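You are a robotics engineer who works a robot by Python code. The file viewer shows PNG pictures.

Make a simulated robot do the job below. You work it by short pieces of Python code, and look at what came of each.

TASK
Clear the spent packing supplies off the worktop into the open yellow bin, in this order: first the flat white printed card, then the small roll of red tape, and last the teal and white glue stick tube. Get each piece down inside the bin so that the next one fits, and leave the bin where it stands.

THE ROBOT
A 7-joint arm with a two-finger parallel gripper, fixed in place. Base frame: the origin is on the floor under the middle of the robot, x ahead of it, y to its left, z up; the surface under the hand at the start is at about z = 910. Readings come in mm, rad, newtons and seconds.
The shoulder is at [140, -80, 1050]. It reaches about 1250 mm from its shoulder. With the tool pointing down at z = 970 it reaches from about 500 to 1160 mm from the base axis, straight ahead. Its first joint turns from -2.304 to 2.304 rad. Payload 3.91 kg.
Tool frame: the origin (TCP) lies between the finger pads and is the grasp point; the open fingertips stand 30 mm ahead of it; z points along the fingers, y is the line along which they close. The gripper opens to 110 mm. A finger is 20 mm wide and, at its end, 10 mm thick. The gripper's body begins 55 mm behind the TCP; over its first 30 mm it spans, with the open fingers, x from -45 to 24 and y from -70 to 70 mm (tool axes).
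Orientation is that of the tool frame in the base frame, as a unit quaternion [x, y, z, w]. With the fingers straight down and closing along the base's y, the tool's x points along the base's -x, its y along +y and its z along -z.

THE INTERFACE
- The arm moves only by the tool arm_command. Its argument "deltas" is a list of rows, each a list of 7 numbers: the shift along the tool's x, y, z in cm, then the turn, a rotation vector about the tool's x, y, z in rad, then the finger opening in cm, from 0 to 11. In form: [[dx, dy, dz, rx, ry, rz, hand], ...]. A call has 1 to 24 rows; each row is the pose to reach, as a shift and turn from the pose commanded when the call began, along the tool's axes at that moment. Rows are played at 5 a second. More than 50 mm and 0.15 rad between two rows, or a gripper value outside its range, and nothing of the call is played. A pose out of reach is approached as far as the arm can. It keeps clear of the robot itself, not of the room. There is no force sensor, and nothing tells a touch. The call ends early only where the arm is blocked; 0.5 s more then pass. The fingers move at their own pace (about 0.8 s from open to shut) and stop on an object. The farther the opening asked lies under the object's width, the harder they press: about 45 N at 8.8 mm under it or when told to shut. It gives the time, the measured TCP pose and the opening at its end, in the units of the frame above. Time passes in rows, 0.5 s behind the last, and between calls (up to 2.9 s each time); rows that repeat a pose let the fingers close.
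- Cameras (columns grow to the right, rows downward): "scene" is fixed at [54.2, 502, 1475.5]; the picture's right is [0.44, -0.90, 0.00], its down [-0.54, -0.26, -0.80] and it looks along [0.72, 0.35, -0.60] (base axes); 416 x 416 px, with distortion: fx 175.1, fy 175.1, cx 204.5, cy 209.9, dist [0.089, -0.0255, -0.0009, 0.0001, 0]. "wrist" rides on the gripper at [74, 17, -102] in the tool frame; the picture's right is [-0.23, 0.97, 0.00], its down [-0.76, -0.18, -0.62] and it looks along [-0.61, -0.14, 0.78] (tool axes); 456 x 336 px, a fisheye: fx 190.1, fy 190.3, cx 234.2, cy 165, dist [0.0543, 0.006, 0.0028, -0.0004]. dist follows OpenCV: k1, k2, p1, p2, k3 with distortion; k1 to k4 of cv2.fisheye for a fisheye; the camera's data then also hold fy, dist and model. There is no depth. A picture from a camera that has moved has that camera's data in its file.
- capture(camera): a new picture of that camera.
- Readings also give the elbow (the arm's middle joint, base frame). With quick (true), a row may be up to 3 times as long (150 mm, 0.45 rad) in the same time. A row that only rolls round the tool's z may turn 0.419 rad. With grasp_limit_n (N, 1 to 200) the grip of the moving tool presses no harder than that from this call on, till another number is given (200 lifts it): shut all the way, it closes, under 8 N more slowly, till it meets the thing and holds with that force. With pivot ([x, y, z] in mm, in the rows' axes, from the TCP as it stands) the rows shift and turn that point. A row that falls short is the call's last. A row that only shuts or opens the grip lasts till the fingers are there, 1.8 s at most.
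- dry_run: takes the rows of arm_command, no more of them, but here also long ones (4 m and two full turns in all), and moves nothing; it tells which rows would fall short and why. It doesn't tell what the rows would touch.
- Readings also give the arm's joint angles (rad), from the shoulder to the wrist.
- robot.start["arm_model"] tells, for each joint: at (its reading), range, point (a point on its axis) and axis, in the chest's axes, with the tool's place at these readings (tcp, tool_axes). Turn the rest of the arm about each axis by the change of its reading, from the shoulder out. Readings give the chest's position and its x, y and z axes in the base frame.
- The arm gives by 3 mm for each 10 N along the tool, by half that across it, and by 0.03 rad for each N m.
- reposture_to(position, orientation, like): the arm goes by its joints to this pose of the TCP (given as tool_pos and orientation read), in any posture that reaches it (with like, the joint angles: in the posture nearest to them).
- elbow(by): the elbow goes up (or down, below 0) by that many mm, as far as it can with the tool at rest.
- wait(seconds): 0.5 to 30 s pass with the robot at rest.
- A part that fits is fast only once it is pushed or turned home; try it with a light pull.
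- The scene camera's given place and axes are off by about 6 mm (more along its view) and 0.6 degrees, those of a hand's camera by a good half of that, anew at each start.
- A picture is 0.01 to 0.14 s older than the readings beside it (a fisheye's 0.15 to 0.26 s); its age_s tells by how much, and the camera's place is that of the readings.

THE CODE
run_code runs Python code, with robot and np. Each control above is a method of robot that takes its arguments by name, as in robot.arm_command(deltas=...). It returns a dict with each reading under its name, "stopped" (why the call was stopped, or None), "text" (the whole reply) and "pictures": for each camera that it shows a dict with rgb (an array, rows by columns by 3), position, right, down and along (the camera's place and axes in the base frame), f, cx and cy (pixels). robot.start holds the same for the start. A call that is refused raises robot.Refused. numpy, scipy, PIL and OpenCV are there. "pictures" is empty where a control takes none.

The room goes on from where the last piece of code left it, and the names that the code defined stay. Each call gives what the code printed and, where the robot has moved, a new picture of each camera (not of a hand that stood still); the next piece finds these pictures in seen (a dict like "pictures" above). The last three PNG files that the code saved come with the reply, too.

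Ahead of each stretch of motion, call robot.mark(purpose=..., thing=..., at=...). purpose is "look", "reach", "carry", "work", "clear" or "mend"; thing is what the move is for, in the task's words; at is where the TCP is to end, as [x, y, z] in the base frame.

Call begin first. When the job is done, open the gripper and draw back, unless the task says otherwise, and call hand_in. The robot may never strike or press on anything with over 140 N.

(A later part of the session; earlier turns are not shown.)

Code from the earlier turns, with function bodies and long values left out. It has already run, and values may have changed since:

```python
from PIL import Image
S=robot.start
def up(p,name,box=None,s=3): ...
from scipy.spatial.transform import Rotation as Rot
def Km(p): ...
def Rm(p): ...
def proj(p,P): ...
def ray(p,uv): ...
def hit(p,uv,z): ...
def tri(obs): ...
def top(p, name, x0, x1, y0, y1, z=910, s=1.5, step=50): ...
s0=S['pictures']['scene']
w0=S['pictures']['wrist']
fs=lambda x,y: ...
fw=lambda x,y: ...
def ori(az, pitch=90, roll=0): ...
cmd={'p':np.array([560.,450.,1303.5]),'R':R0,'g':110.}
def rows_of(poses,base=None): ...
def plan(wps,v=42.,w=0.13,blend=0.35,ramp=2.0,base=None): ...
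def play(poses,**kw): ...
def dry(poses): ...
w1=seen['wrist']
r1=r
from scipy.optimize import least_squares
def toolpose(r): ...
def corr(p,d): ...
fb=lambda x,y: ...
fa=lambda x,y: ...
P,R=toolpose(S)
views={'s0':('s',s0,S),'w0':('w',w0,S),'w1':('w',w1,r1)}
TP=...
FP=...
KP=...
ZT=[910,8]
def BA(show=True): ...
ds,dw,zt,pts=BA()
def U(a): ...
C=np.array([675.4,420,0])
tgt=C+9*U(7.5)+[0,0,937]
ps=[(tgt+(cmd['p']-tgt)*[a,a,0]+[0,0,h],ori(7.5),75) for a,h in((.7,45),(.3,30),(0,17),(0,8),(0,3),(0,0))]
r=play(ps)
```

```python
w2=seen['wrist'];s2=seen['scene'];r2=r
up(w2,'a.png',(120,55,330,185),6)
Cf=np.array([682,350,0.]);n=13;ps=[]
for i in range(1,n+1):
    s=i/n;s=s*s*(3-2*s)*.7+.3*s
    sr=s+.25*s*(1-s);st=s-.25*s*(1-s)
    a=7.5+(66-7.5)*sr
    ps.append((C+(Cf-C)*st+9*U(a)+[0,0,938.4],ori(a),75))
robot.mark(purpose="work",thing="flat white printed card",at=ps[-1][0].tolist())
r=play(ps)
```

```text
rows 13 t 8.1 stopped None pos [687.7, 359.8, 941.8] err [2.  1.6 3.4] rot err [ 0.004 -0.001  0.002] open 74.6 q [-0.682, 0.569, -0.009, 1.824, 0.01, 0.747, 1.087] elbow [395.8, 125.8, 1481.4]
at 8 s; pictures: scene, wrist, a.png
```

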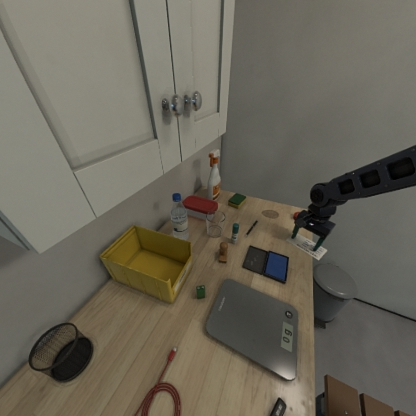

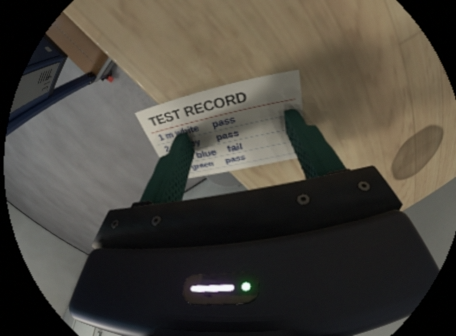

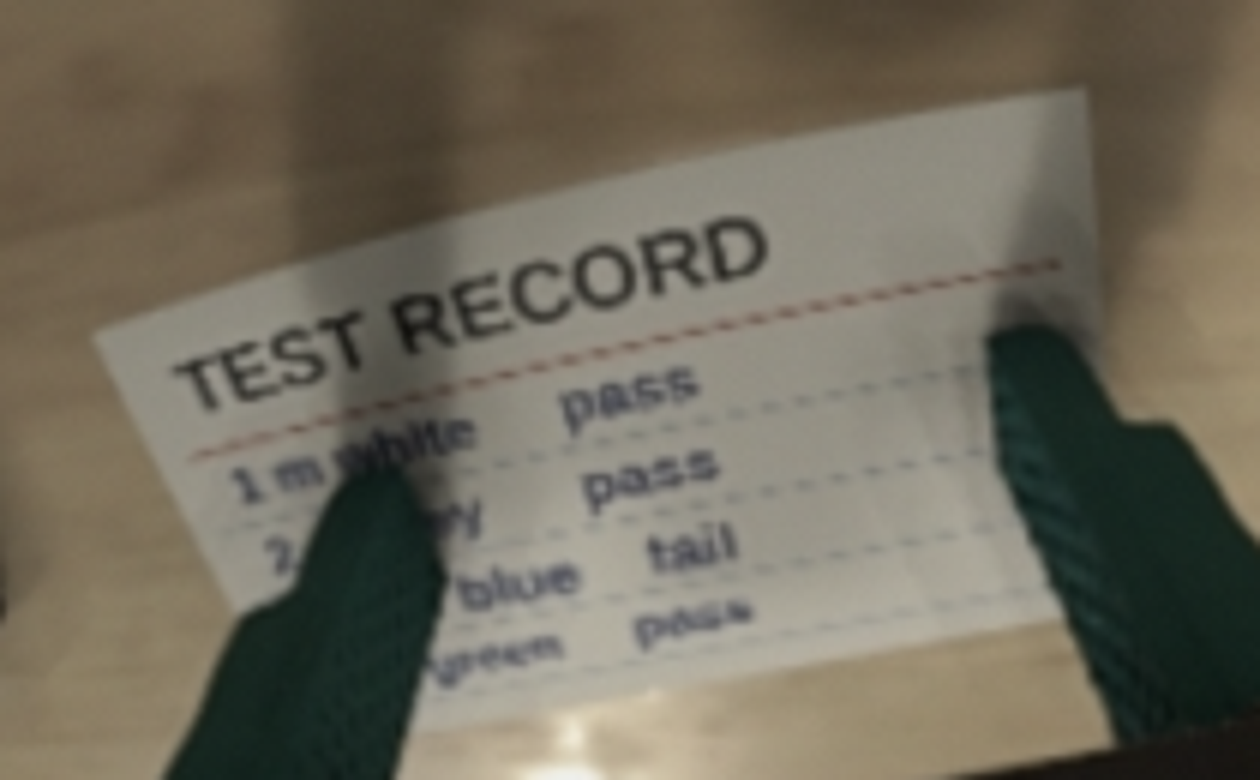

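```python
w3=seen['wrist'];s3=seen['scene'];r3=r
views['w2']=('w',w2,r2);views['w3']=('w',w3,r3)
fc=lambda x,y:np.array([120+x/6-.5,55+y/6-.5])
TP['c1'].append(('w2',fc(1087,88)));TP['c4'].append(('w2',fc(91,335)))
TP['corner'].append(('w2',np.array([429.,182.])))
TP['corner'].pop()
ZT[:]=[910.7,.7]
ds,dw,zt,pts=BA()
top(corr(w3,dw),'a.png',580,800,260,450,z=zt,s=5,step=20)
up(w3,'b.png',(120,55,330,200),6)
up(s3,'c.png',(270,190,350,280),10)
```

```text
scene [ 4.   1.9 13.1] [-0.76 -0.18  0.13] wrist [-2.1  3.1  5.6] [-0.15 -0.07  0.42] z 910.3 +- 0.7 [-0.7 -0.6]
{'c1': [732.2, 465.1, 910.3], 'c2': [742.8, 392.3, 910.3], 'c3': [617.9, 375.1, 910.3], 'c4': [608.1, 449.5, 910.3], 'corner': [946.1, 331.2, 910.3], 'stain': [827.0, 511.2, 910.3], 'tape': [845.2, 381.2, 930.2], 'glue': [569.1, 613.7, 1006.9], 'stamp': [481.1, 627.1, 971.8], 'pad1': [468.1, 409.3, 923.8], 'pad2': [573.5, 409.3, 925.2]}
(array([  9., -38.,  29.]), 'w1', array([ 0.9, -0. ]))
(array([ 9., 38., 29.]), 'w1', array([-1.1,  0.6]))
at 8 s; pictures: a.png, b.png, c.png
```

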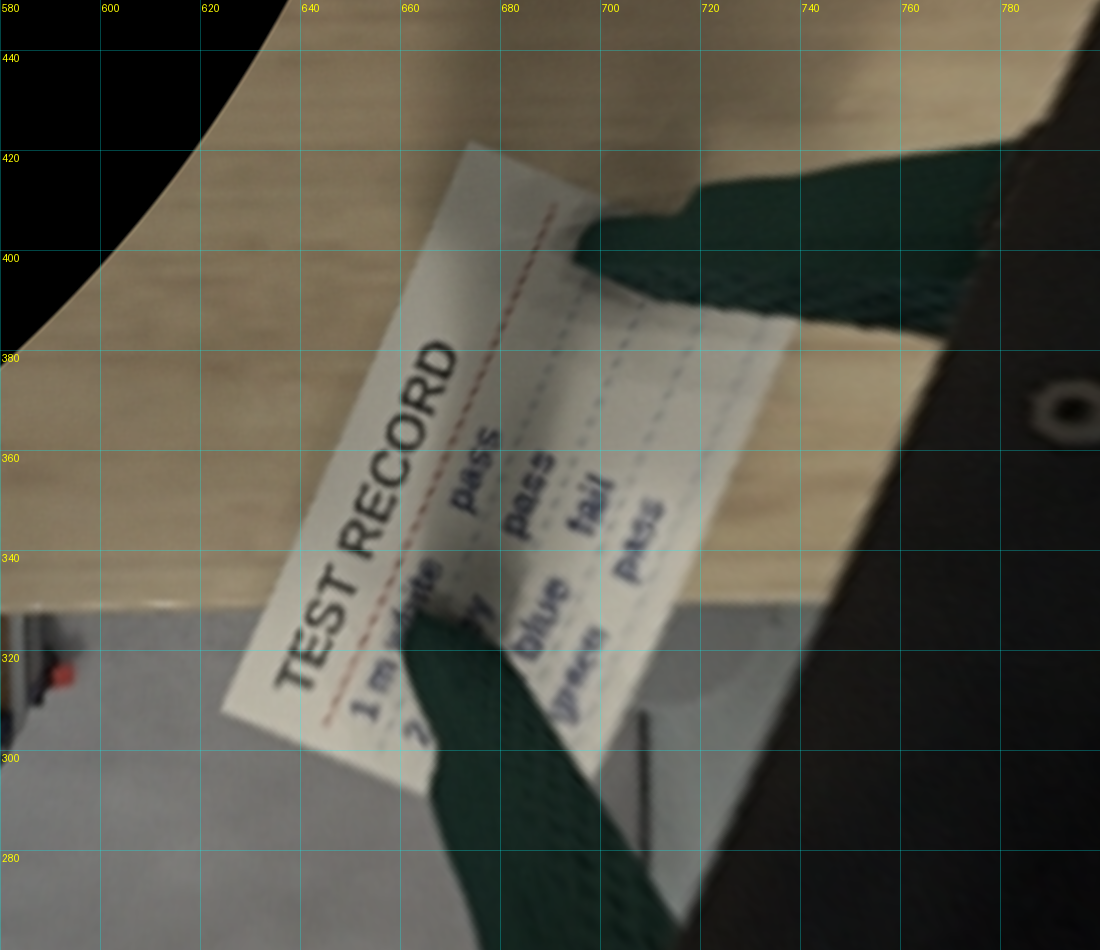

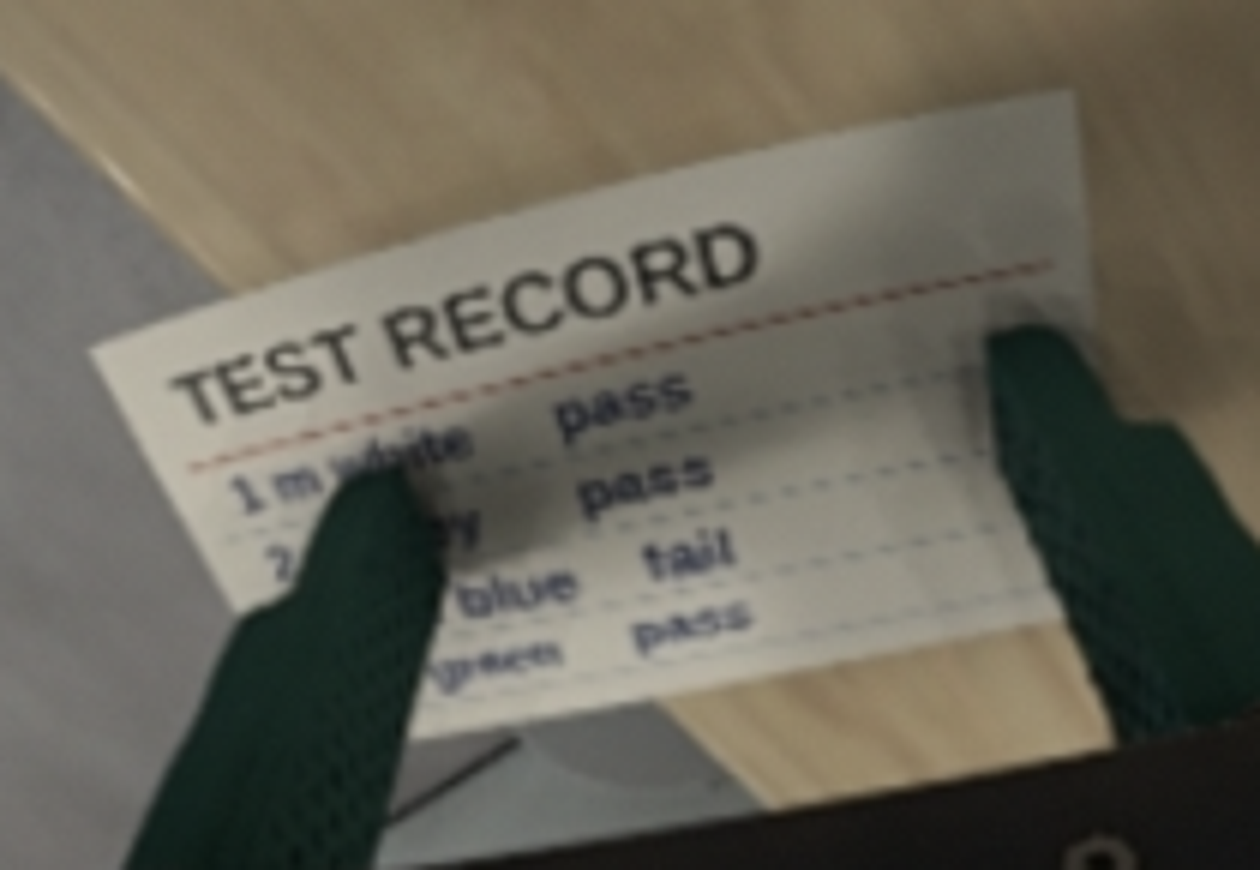

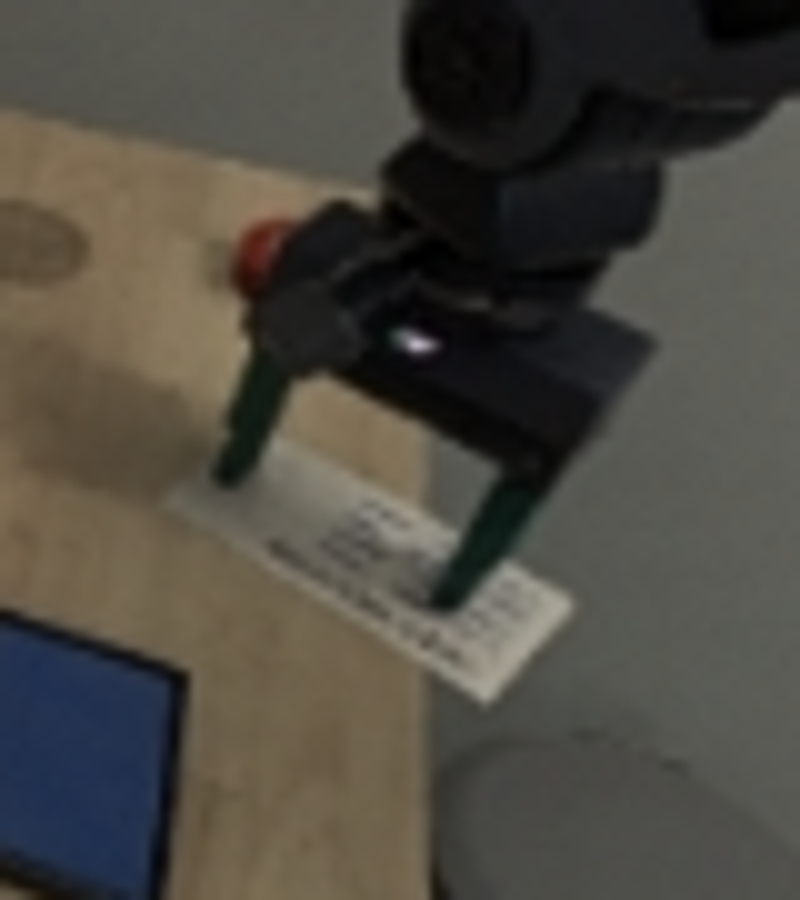

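```python
az=66.3;E=np.array([658.2,292.4,0])
def sp(s,z,p,g): return (E+s*U(az)+[0,0,z],ori(az,p),g)
ps=[(cmd['p']+[0,0,6],cmd['R'],75),(cmd['p']+[0,0,17],cmd['R'],75)]
b={'p':ps[-1][0],'R':cmd['R'],'g':75}
ps+=plan([sp(25,985,65,62),sp(-55,950,22,45),sp(-58,911.5,0,40),sp(-22,911,0,40)],base=b,ramp=1.,w=.135,blend=.45,v=30)
ps+=[sp(-9,911,0,40),sp(-2.5,911,0,40),sp(0,911,0,40)]
print(len(ps))
for p,R,g in ps:
    t=[p+R.apply([0,y,30]) for y in(-g/2-10,-g/2,g/2)]
    print([(round(float((q-E)@U(az))),round(q[2]-911)) for q in t])
_=dry(ps)
```

```text
19
[(24, 3), (34, 3), (109, 3)]
[(24, 14), (34, 14), (109, 14)]
[(20, 16), (30, 17), (103, 21)]
[(12, 20), (22, 22), (90, 35)]
[(6, 23), (15, 27), (76, 48)]
[(-1, 23), (8, 28), (63, 56)]
[(-8, 19), (0, 25), (49, 58)]
[(-15, 13), (-7, 19), (34, 56)]
[(-21, 7), (-15, 15), (19, 54)]
[(-29, 2), (-23, 11), (3, 52)]
[(-34, -2), (-30, 7), (-10, 49)]
[(-35, -9), (-32, 0), (-19, 42)]
[(-32, -18), (-31, -8), (-24, 33)]
[(-28, -27), (-28, -17), (-26, 24)]
[(-7, -30), (-7, -20), (-7, 20)]
[(8, -30), (8, -20), (8, 20)]
[(21, -30), (21, -20), (21, 20)]
[(27, -30), (27, -20), (27, 20)]
[(30, -30), (30, -20), (30, 20)]
every row is in reach
at 8 s; pictures: scene, wrist
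```

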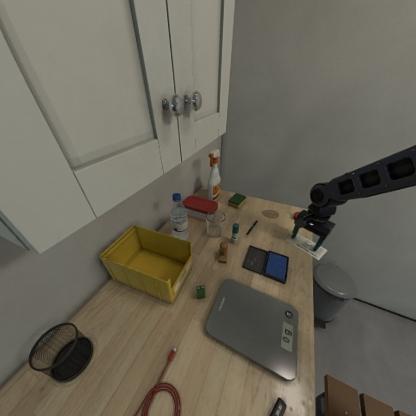

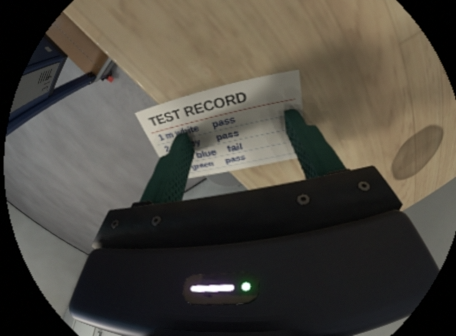

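```python
robot.mark(purpose="reach",thing="flat white printed card",at=ps[-1][0].tolist())
r=play(ps)
```

```text
rows 19 t 13.1 stopped None pos [657.7, 291.4, 912.0] err [-0.5 -1.   1. ] rot err [ 0.002  0.001 -0.001] open 40.8 q [0.7, 1.681, 1.307, 2.334, -0.463, -0.517, 0.23] elbow [579.9, -394.3, 977.0]
at 13 s; pictures: scene, wrist
```

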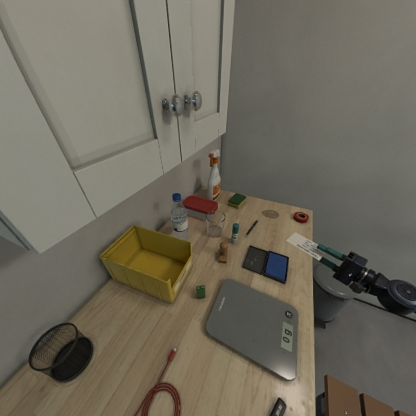

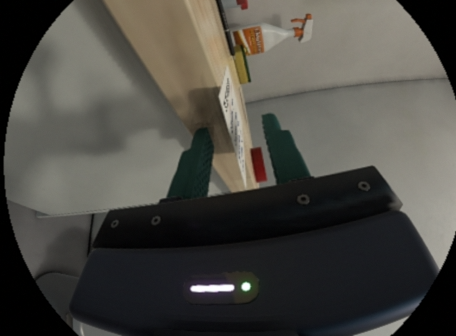

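```python
w4=seen['wrist'];s4=seen['scene'];r4=r
up(w4,'a.png',(160,0,330,200),6)
up(s4,'b.png',(270,200,416,320),8)
P,R=toolpose(r4)
print(proj(corr(w4,dw),[[624,307.6,910.7],[674,421.7,910.7],[692.7,277.5,910.7],[632,329,910.3],[945,331,910.3]]).round(1))
```

```text
[[220.7  97.4]
 [227.4  63.1]
 [247.5 190.8]
 [221.7  84.8]
 [262.2 205.5]]
at 13 s; pictures: a.png, b.png
```

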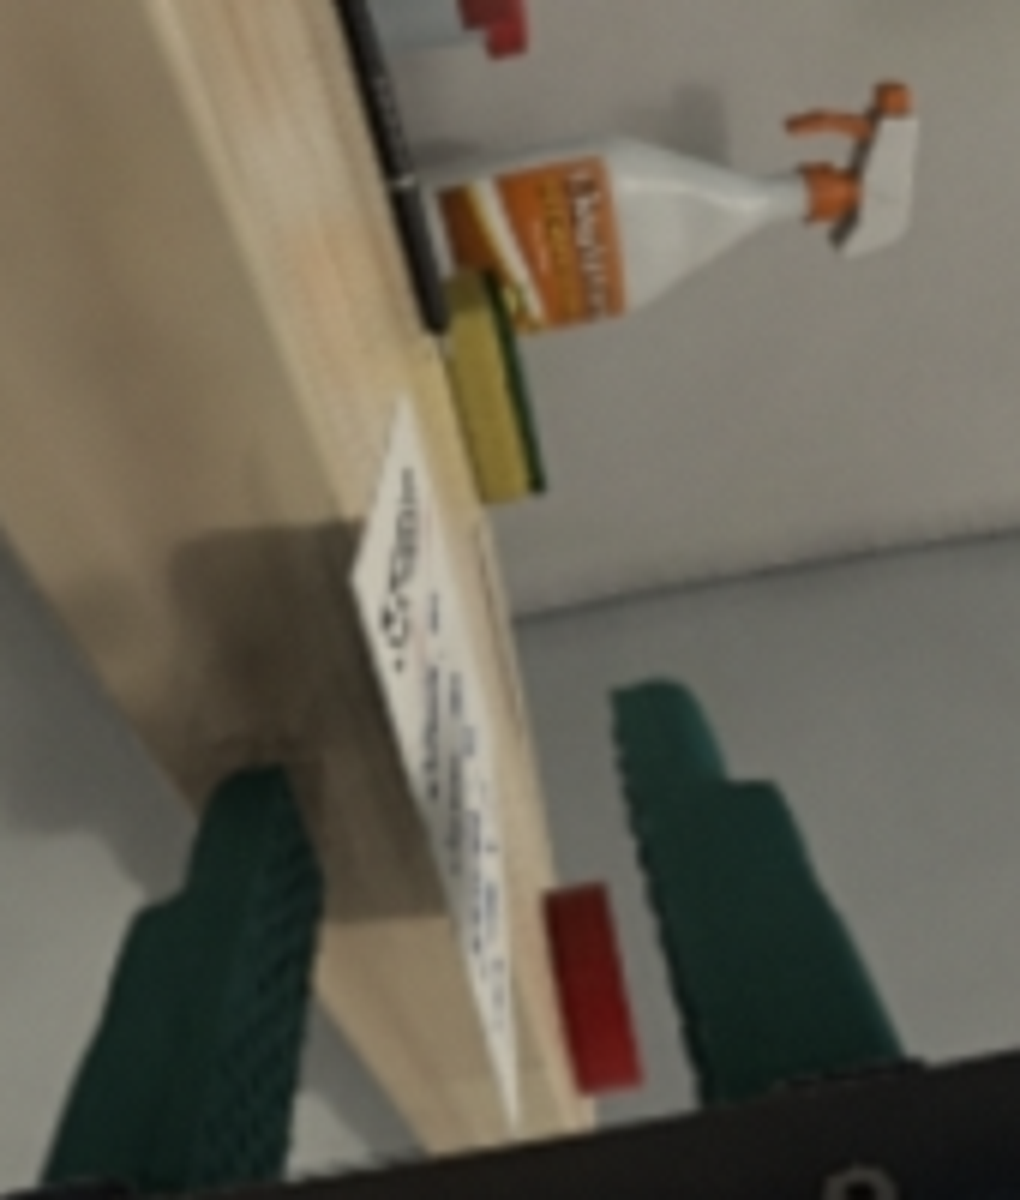

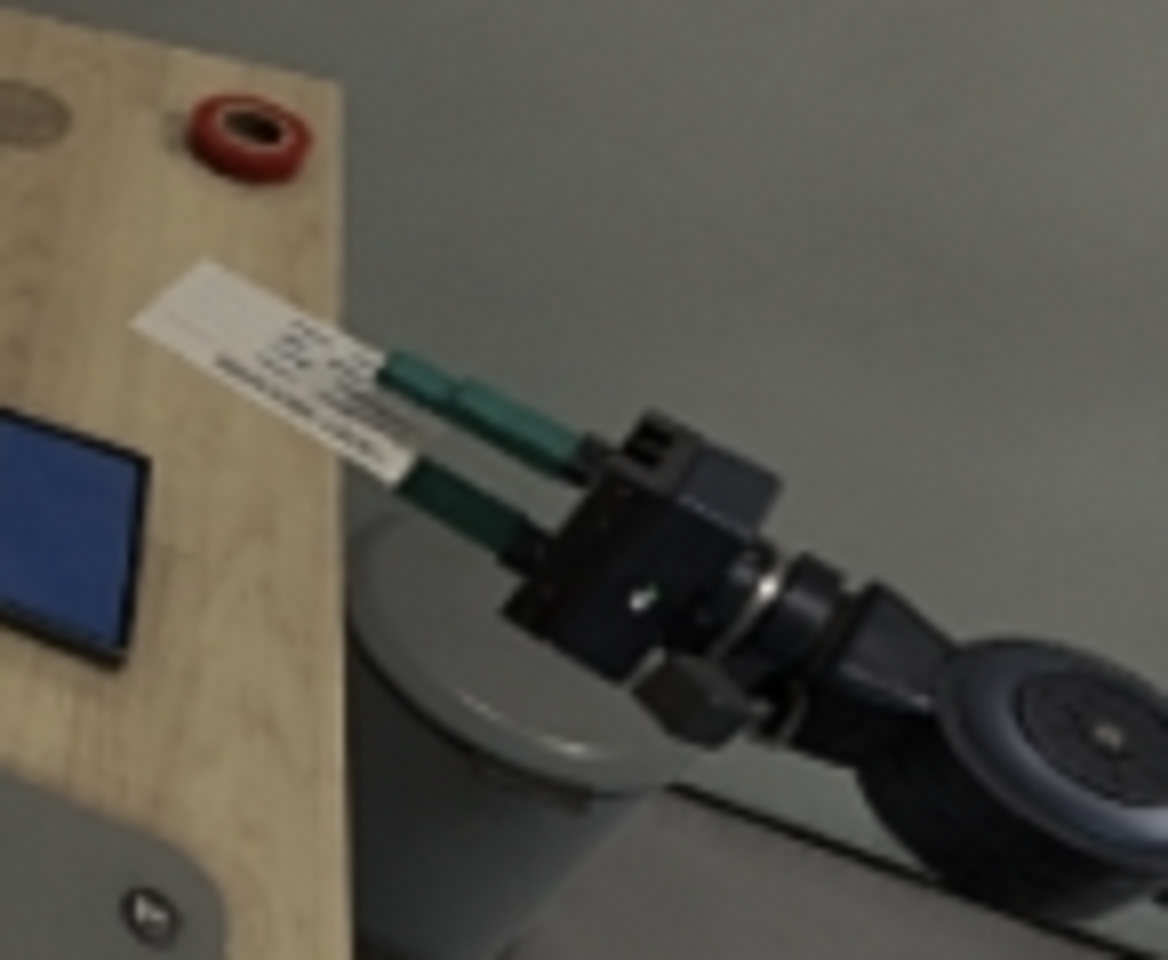

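```python
views['w4']=('w',w4,r4)
robot.mark(purpose="reach",thing="flat white printed card",at=cmd['p'].tolist())
r=play([(cmd['p'],cmd['R'],0)])
sc=corr(s0,ds);fd=lambda x,y:np.array([95+x/10-.5,215+y/10-.5])
def above(p,uv,xy):
    d=ray(p,uv);o=p['position'];t=((np.array(xy)[:2]-o[:2])@d[:2])/(d[:2]@d[:2]);return o+d*t
A=hit(sc,fd(770,885),910.3);B=hit(sc,fd(205,658),910.3);Cc=hit(sc,fd(462,330),914)
print('front-left bottom',A.round(),'back-left bottom',B.round(),'back-right floor',Cc.round(),'floor right edge',hit(sc,fd(895,482),914).round(),'floor back edge',hit(sc,fd(320,497),914).round(),'front right bottom',hit(sc,fd(965,530),910.3).round())
print(above(sc,fd(48,412),B).round(),above(sc,fd(392,112),Cc).round())
for z in (1010,1020,1030,1040):
    print(z,[hit(sc,fd(*q),z)[:2].round().tolist() for q in((48,412),(385,100),(962,272),(735,668),(745,640))])
for z in (960,970,980,990):
    print(z,[hit(sc,fd(*q),z)[:2].round().tolist() for q in((965,405),(785,740))])
print('wall',hit(sc,fa(620,560),910.3).round(),hit(sc,fa(200,965),910.3).round(),hit(sc,fa(490,680),910.3).round())
for n,uv in [('cab bottom front far',fa(677,399)),('cab bottom front mid',fa(490,524)),('near end',fa(120,759)),('side',fa(0,705)),('knob',fa(528,315))]:
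    d=ray(sc,uv);print(n,[ (sc['position']+d*(y-sc['position'][1])/d[1]).round().tolist() for y in (580,600,630,660)])
```

```text
rows 1 t 13.8 stopped None pos [657.6, 292.5, 912.5] err [-0.6  0.1  1.5] rot err [ 0.002  0.001 -0.001] open 1.5 q [0.698, 1.681, 1.306, 2.332, -0.463, -0.518, 0.229] elbow [578.8, -391.4, 979.3]
front-left bottom [252. 707. 910.] back-left bottom [234. 921. 910.] back-right floor [376. 940. 914.] floor right edge [388. 746. 914.] floor back edge [295. 931. 914.] front right bottom [384. 714. 910.]
[ 230.  922. 1044.] [ 377.  939. 1032.]
1010 [[243.0, 956.0], [396.0, 968.0], [414.0, 727.0], [262.0, 712.0], [270.0, 714.0]]
1020 [[239.0, 946.0], [389.0, 958.0], [406.0, 722.0], [257.0, 708.0], [265.0, 710.0]]
1030 [[236.0, 936.0], [382.0, 948.0], [399.0, 717.0], [253.0, 703.0], [261.0, 705.0]]
1040 [[232.0, 926.0], [375.0, 938.0], [391.0, 712.0], [249.0, 698.0], [256.0, 701.0]]
960 [[399.0, 720.0], [271.0, 708.0]]
970 [[392.0, 715.0], [267.0, 704.0]]
980 [[386.0, 711.0], [263.0, 700.0]]
990 [[379.0, 707.0], [259.0, 696.0]]
wall [937. 916. 910.] [ 93. 944. 910.] [518. 939. 910.]
cab bottom front far [[281.0, 580.0, 1408.0], [337.0, 600.0, 1393.0], [421.0, 630.0, 1371.0], [505.0, 660.0, 1349.0]]
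cab bottom front mid [[155.0, 580.0, 1409.0], [179.0, 600.0, 1395.0], [214.0, 630.0, 1373.0], [249.0, 660.0, 1351.0]]
near end [[78.0, 580.0, 1410.0], [82.0, 600.0, 1395.0], [87.0, 630.0, 1374.0], [93.0, 660.0, 1352.0]]
side [[74.0, 580.0, 1424.0], [76.0, 600.0, 1413.0], [80.0, 630.0, 1396.0], [84.0, 660.0, 1380.0]]
knob [[180.0, 580.0, 1448.0], [210.0, 600.0, 1444.0], [254.0, 630.0, 1437.0], [299.0, 660.0, 1430.0]]
at 14 s; pictures: scene, wrist
```

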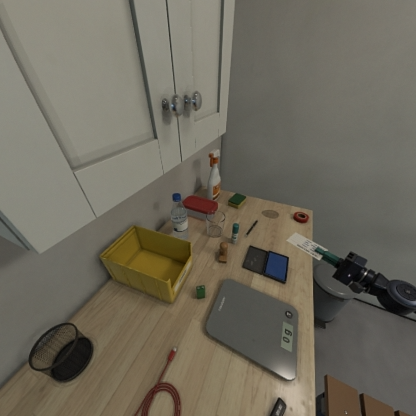

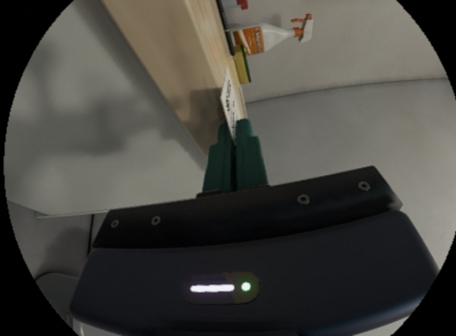

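```python
ps=[(cmd['p']+[0,0,5],cmd['R'],0),(cmd['p']+[-2,-1,20],cmd['R'],0)]
b={'p':ps[-1][0],'R':cmd['R'],'g':0}
ps+=plan([((615,305,1015),ori(70,6),0),((400,450,1110),ori(88,32),0),((328,650,1115),ori(94,46),0)],base=b,ramp=1.5,blend=.5)
print(len(ps));rr=robot.dry_run(deltas=rows_of(ps));print(rr['text'])
robot.mark(purpose="carry",thing="flat white printed card",at=[315,828,1020])
r=play(ps)
```

```text
18
every row is in reach
rows 18 t 18.3 stopped None pos [327.9, 649.4, 1114.3] err [-0.1 -0.6 -0.7] rot err [ 0.008 -0.003 -0.004] open 1.5 q [-0.737, 0.37, 0.616, 1.962, 0.412, 0.157, 0.789] elbow [292.2, 95.4, 1539.8]
at 18 s; pictures: scene, wrist
```

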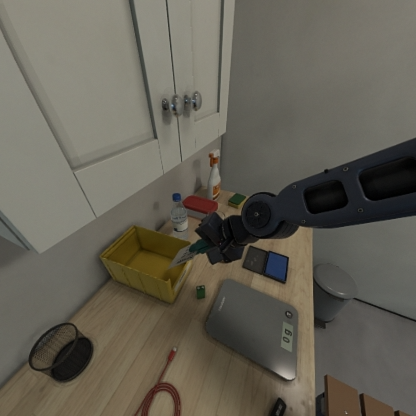

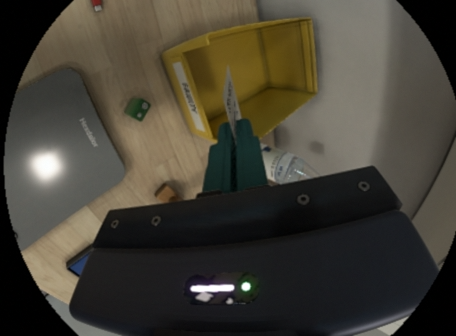

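```python
w5=seen['wrist'];s5=seen['scene'];r5=r;views['w5']=('w',w5,r5)
up(w5,'a.png',(150,5,330,165),7)
up(w5,'b.png',(0,0,456,336),2.8)
up(s5,'c.png',(90,120,416,320),3.8)
```

```text
at 18 s; pictures: a.png, b.png, c.png
```

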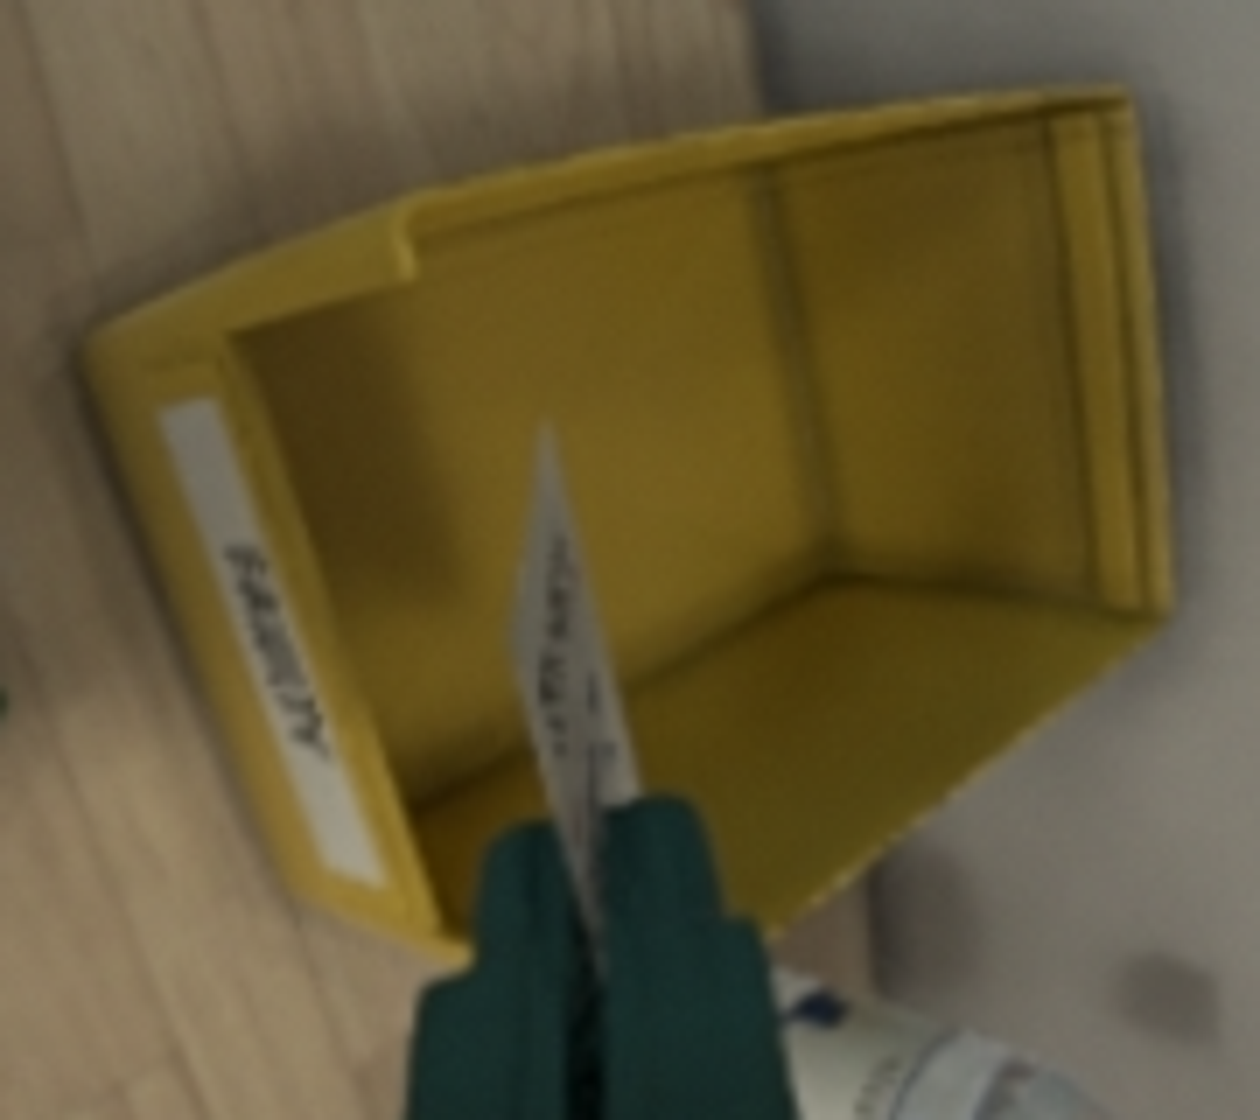

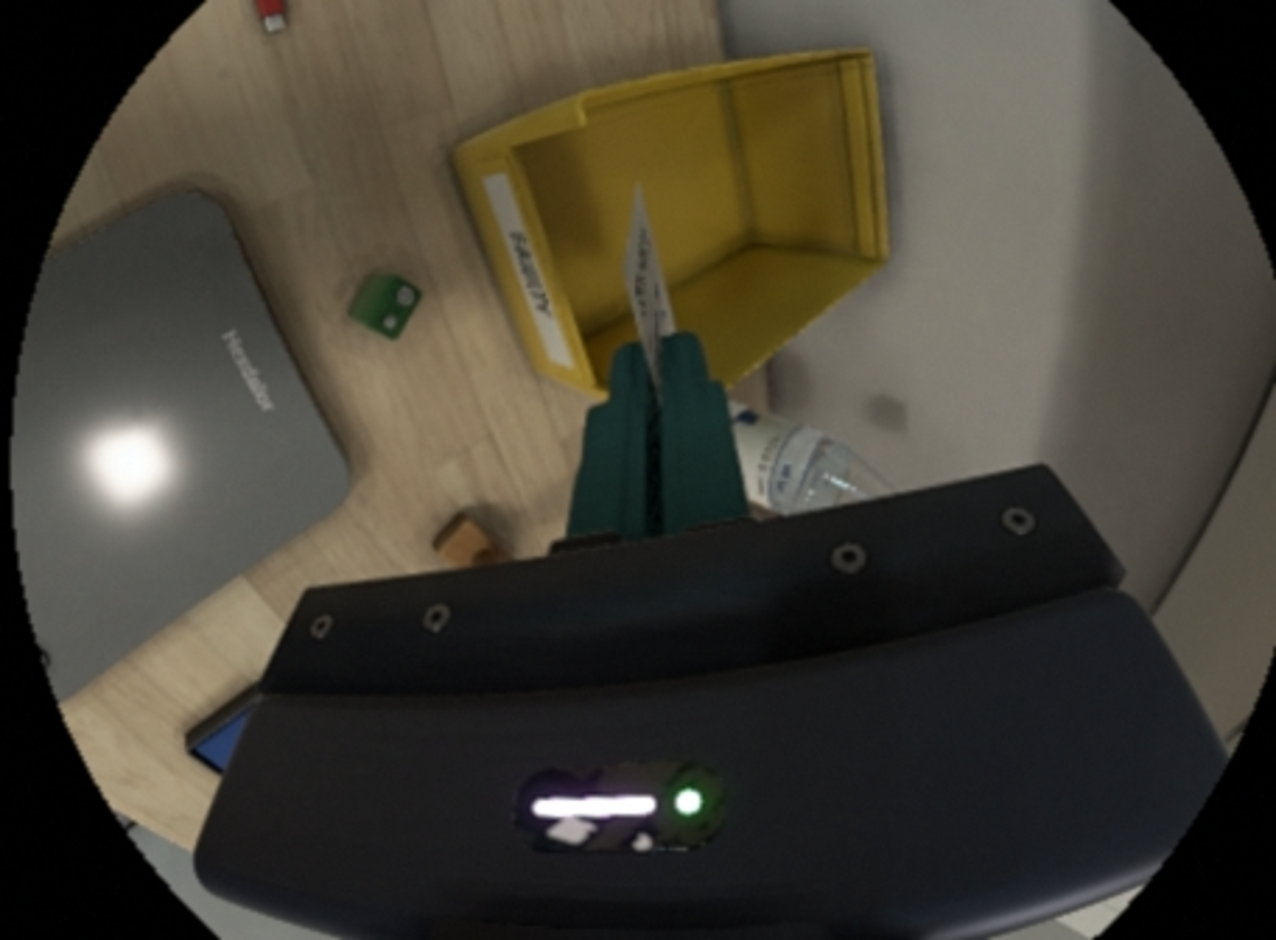

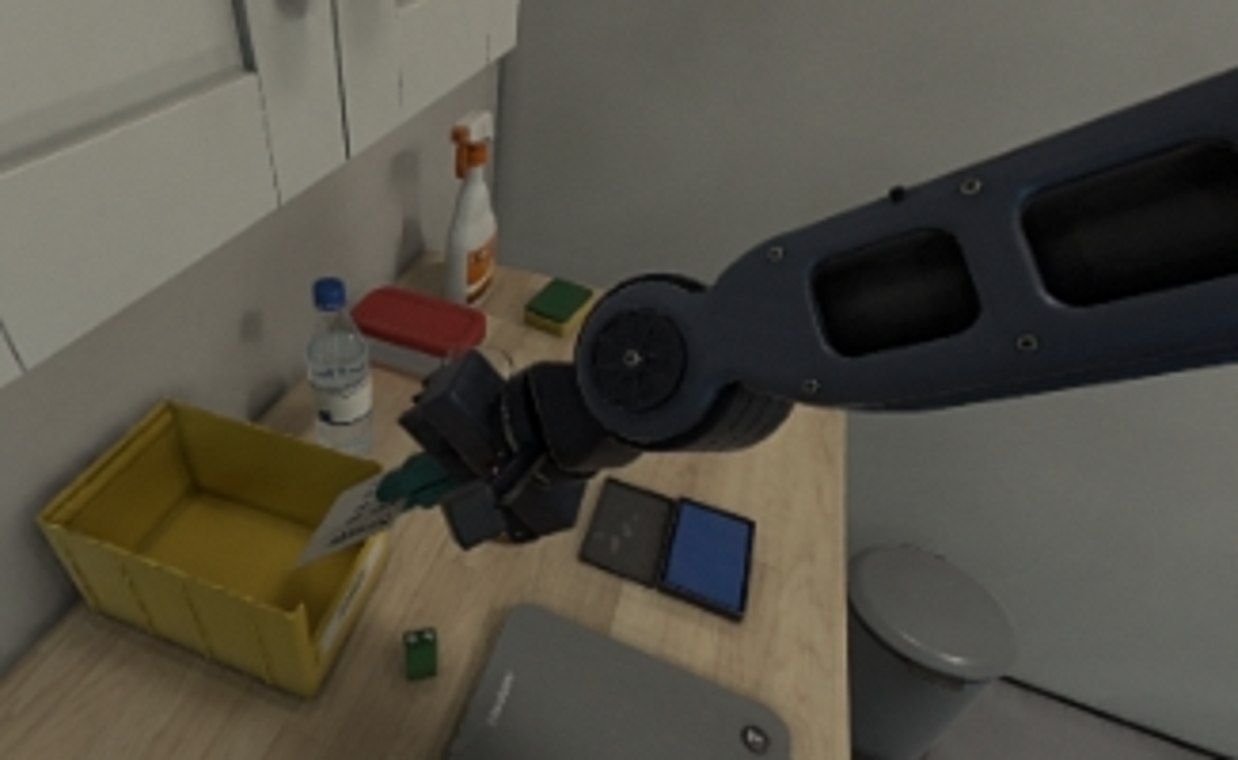

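```python
fe=lambda x,y:np.array([150+x/7-.5,5+y/7-.5]);fg=lambda x,y:np.array([x/2.8-.5,y/2.8-.5])
FP['binBL']=[('s0',fd(48,412)),('w5',fe(1130,92))]
FP['binBR']=[('s0',fd(385,100)),('w5',fe(1170,612))]
FP['binFLtip']=[('s0',fd(745,640)),('w5',fe(408,275))]
FP['lipL']=[('s0',fd(768,735)),('w5',fe(225,338))]
FP['lipR']=[('s0',fd(958,408)),('w5',fe(440,935))]
FP['floorBR']=[('s0',fd(462,330)),('w5',fe(830,572))]
TP['binFLb']=[('s0',fd(770,885)),('w5',fe(78,355))]
FP['batt']=[('s0',fs(553,738)),('w5',fg(398,308))]
ds,dw,zt,pts=BA()
wc=corr(w5,dw);sc=corr(s0,ds)
print('wall',hit(wc,fe(755,50),zt).round(),hit(wc,fe(875,930),zt).round())
for uv in(fg(1155,610),fg(1220,480),fg(1272,380)):
    d=ray(wc,uv);print('cab back edge',[(wc['position']+d*(y-wc['position'][1])/d[1]).round().tolist() for y in(935,945)])
for uv in(fg(1232,745),fg(1245,728),fg(1070,915),fg(1110,930)):
    d=ray(wc,uv);print('cab other edge',[(wc['position']+d*(z-wc['position'][2])/d[2]).round().tolist() for z in(1370,1400)])
P,R=toolpose(r5)
for uv in(fe(547,415),fe(510,630)):
    d=R.inv().apply(ray(wc,uv));o=R.inv().apply(wc['position']-P);print('card corner in tool',(o+d*(37.5-o[0])/d[0]).round(1))
print('floor back',hit(wc,fe(770,180),914).round(),hit(wc,fe(830,560),914).round(),'floor right',hit(wc,fe(420,810),914).round())
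```

```text
scene [ 3.2  1.9 13.6] [-0.75 -0.11  0.13] wrist [-2.   3.1  5.4] [-0.16 -0.08  0.47] z 910.3 +- 0.7 [-0.6 -0.7]
{'c1': [732.3, 465.1, 910.3], 'c2': [742.9, 392.3, 910.3], 'c3': [618.0, 375.2, 910.3], 'c4': [608.1, 449.6, 910.3], 'corner': [946.4, 330.8, 910.3], 'stain': [827.2, 511.1, 910.3], 'binFLb': [253.6, 708.1, 910.3], 'tape': [845.3, 381.1, 930.5], 'glue': [569.3, 613.9, 1006.9], 'stamp': [481.2, 627.4, 971.8], 'pad1': [468.1, 409.5, 923.9], 'pad2': [573.5, 409.5, 925.4], 'binBL': [234.2, 931.6, 1034.8], 'binBR': [375.9, 941.2, 1034.8], 'binFLtip': [258.1, 702.7, 1036.6], 'lipL': [260.0, 702.4, 984.4], 'lipR': [378.5, 709.5, 988.7], 'floorBR': [373.1, 936.5, 915.8], 'batt': [308.6, 640.4, 961.2]}
('batt', 's0', array([-0.8, -0.3]))
(array([  9., -38.,  29.]), 'w1', array([0.9, 0. ]))
(array([ 9., 38., 29.]), 'w1', array([-1.2,  0.6]))
(array([ 0., 60., 29.]), 's0', array([ 0.9, -0.4]))
wall [203. 943. 910.] [517. 948. 910.]
cab back edge [[589.0, 935.0, 1292.0], [598.0, 945.0, 1295.0]]
cab back edge [[465.0, 935.0, 1287.0], [471.0, 945.0, 1289.0]]
cab back edge [[393.0, 935.0, 1291.0], [396.0, 945.0, 1294.0]]
cab other edge [[590.0, 850.0, 1370.0], [646.0, 895.0, 1400.0]]
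cab other edge [[575.0, 855.0, 1370.0], [629.0, 901.0, 1400.0]]
cab other edge [[797.0, 773.0, 1370.0], [889.0, 805.0, 1400.0]]
cab other edge [[698.0, 742.0, 1370.0], [772.0, 769.0, 1400.0]]
card corner in tool [ 37.5  -2.1 131.7]
card corner in tool [37.5 -1.6 11.4]
floor back [245. 935. 914.] [369. 939. 914.] floor right [386. 759. 914.]
at 18 s; pictures: none, as the robot has not moved
```

```python
BAZ=93.6
def binx(y): return 319-(y-706)*0.0615
tgt=np.array([binx(828)-3,828,1009.5])
robot.mark(purpose="carry",thing="flat white printed card",at=tgt.tolist())
r=play(plan([(tgt,ori(BAZ,45),0)],v=32,ramp=2.5))
w6=seen.get('wrist');
up(r['pictures']['scene'],'a.png',(90,150,290,320),6)
up(r['pictures']['wrist'],'b.png',(0,0,456,336),2.6)
```

```text
rows 9 t 20.5 stopped None pos [309.1, 826.5, 1008.8] err [ 0.6 -1.5 -0.7] rot err [-0.003  0.004  0.001] open 1.5 q [-1.124, 0.7, 0.312, 1.593, 0.354, 0.134, 0.89] elbow [291.9, 269.0, 1436.3]
Traceback (most recent call last):
  File "code18", line 8, in <module>
    up(r['pictures']['scene'],'a.png',(90,150,290,320),6)
       ~~~~~~~~~~~~~^^^^^^^^^
KeyError: 'scene'
at 20 s; pictures: scene, wrist
```

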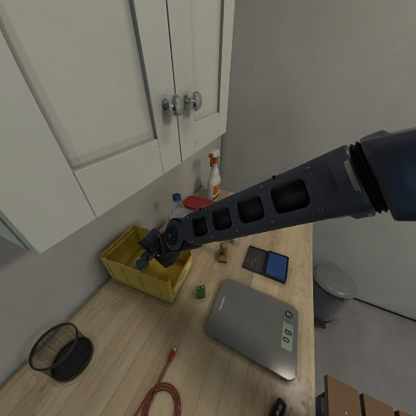

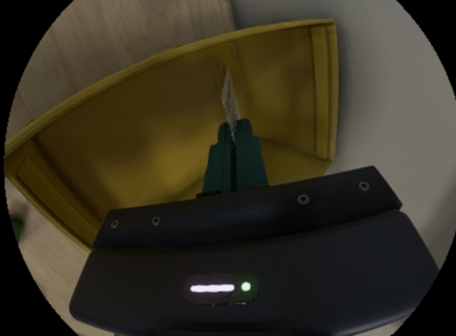

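```python
w6=seen['wrist'];s6=seen['scene'];r6=r;views['w6']=('w',w6,r6)
def upb(p,name,box,s,gain=1.6):
    q=dict(p);q['rgb']=np.clip(255*(p['rgb']/255.)**.8*gain**.5,0,255).astype(np.uint8);up(q,name,box,s)
upb(s6,'a.png',(90,190,230,310),8)
upb(w6,'b.png',(0,0,360,260),3.4)
wc=corr(w6,dw)
print(proj(wc,[pts['binBL'],pts['binBR'],pts['lipL'],pts['lipR'],pts['floorBR']])*3.4)
```

```text
[[1135.03450875   66.00816924]
 [1131.87758404  543.22119593]
 [ -18.46328503  634.84192443]
 [ 442.38962145 1002.33812283]
 [ 857.64086592  461.33194715]]
at 20 s; pictures: a.png, b.png
```

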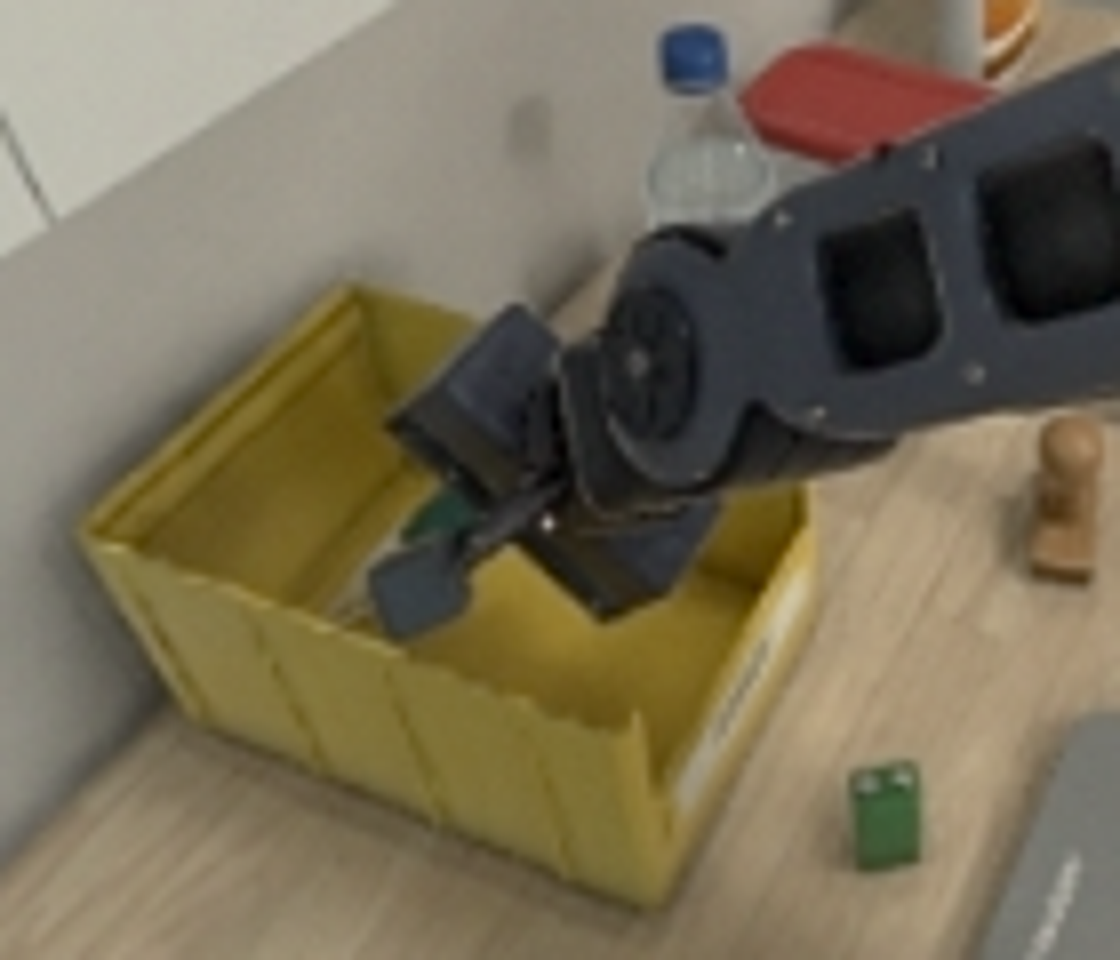

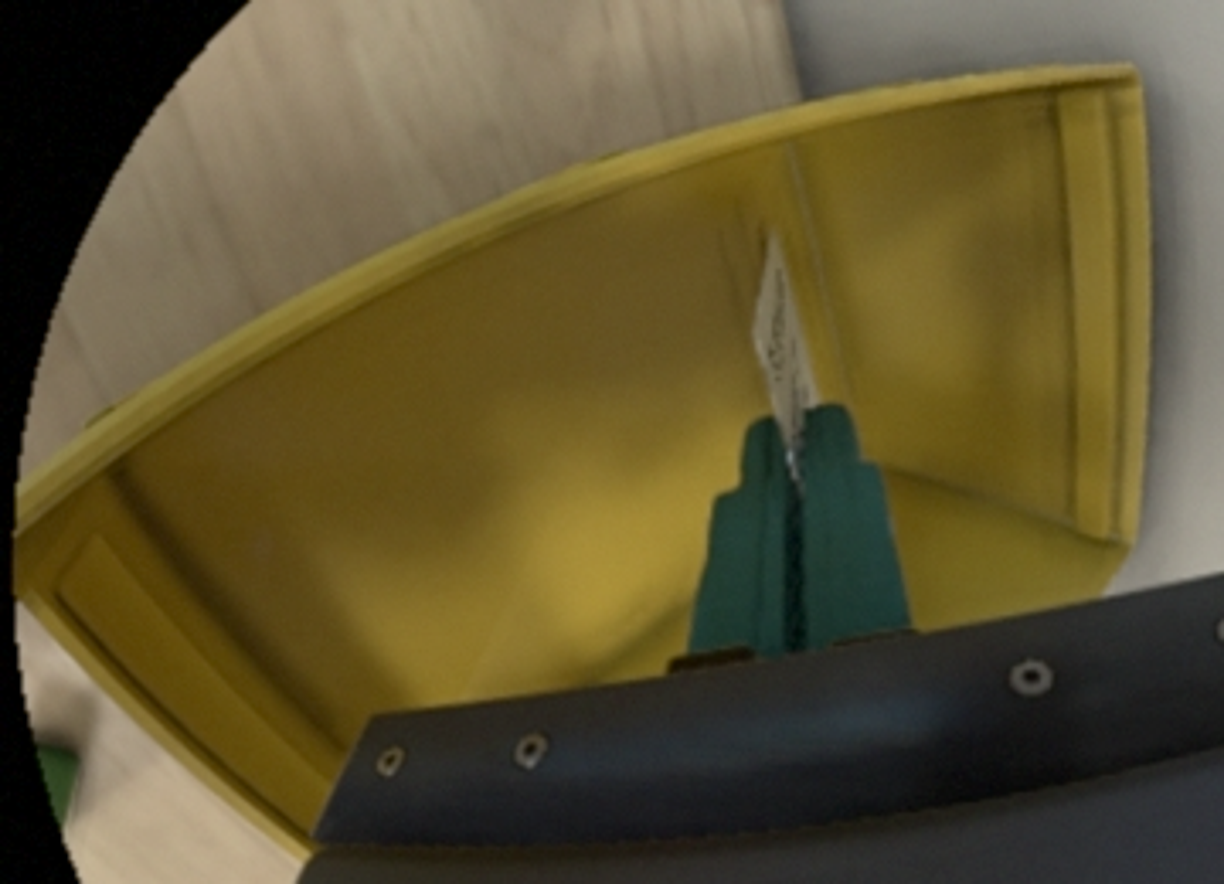

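```python
P0=cmd['p'].copy();Rr=cmd['R']
out=np.array([330,655,1130.])
robot.mark(purpose="clear",thing="flat white printed card",at=out.tolist())
ps=[(P0,Rr,g) for g in (15,35,60,85,85)]
b={'p':P0,'R':Rr,'g':85}
ps+=plan([(P0+[2.5,-40,33],Rr,85),(out,ori(BAZ,50),85)],base=b,v=38,ramp=2.5,blend=.5)
r=play(ps)
```

```text
rows 14 t 24.8 stopped None pos [330.5, 655.3, 1130.6] err [0.5 0.3 0.6] rot err [0.    0.001 0.004] open 84.4 q [-0.922, 0.333, 0.398, 1.899, 0.398, 0.298, 0.85] elbow [255.7, 103.0, 1546.1]
at 25 s; pictures: scene, wrist
```

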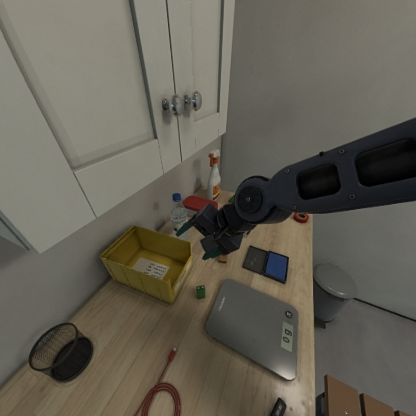

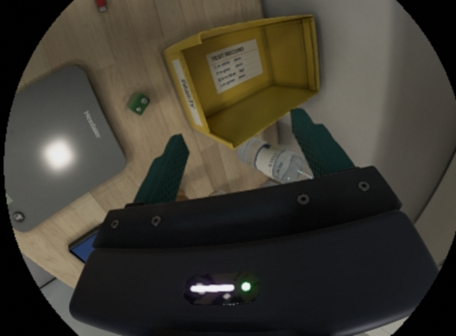

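```python
w7=seen['wrist'];s7=seen['scene'];r7=r;views['w7']=('w',w7,r7);views['s7']=('s',s7,r7)
upb(w7,'a.png',(150,5,330,165),7)
upb(s7,'b.png',(95,215,205,310),10)
im1=top(corr(w1,dw),'c.png',800,890,335,425,z=930,s=6,step=10)
im2=top(corr(w0,dw),'c.png',800,890,335,425,z=930,s=6,step=10)
im3=top(corr(w2,dw),'c.png',800,890,335,425,z=930,s=6,step=10)
im=Image.new('RGB',(1620,540));[im.paste(x,(540*i,0)) for i,x in enumerate((im1,im2,im3))];im.save('c.png')
```

```text
at 25 s; pictures: a.png, b.png, c.png
```

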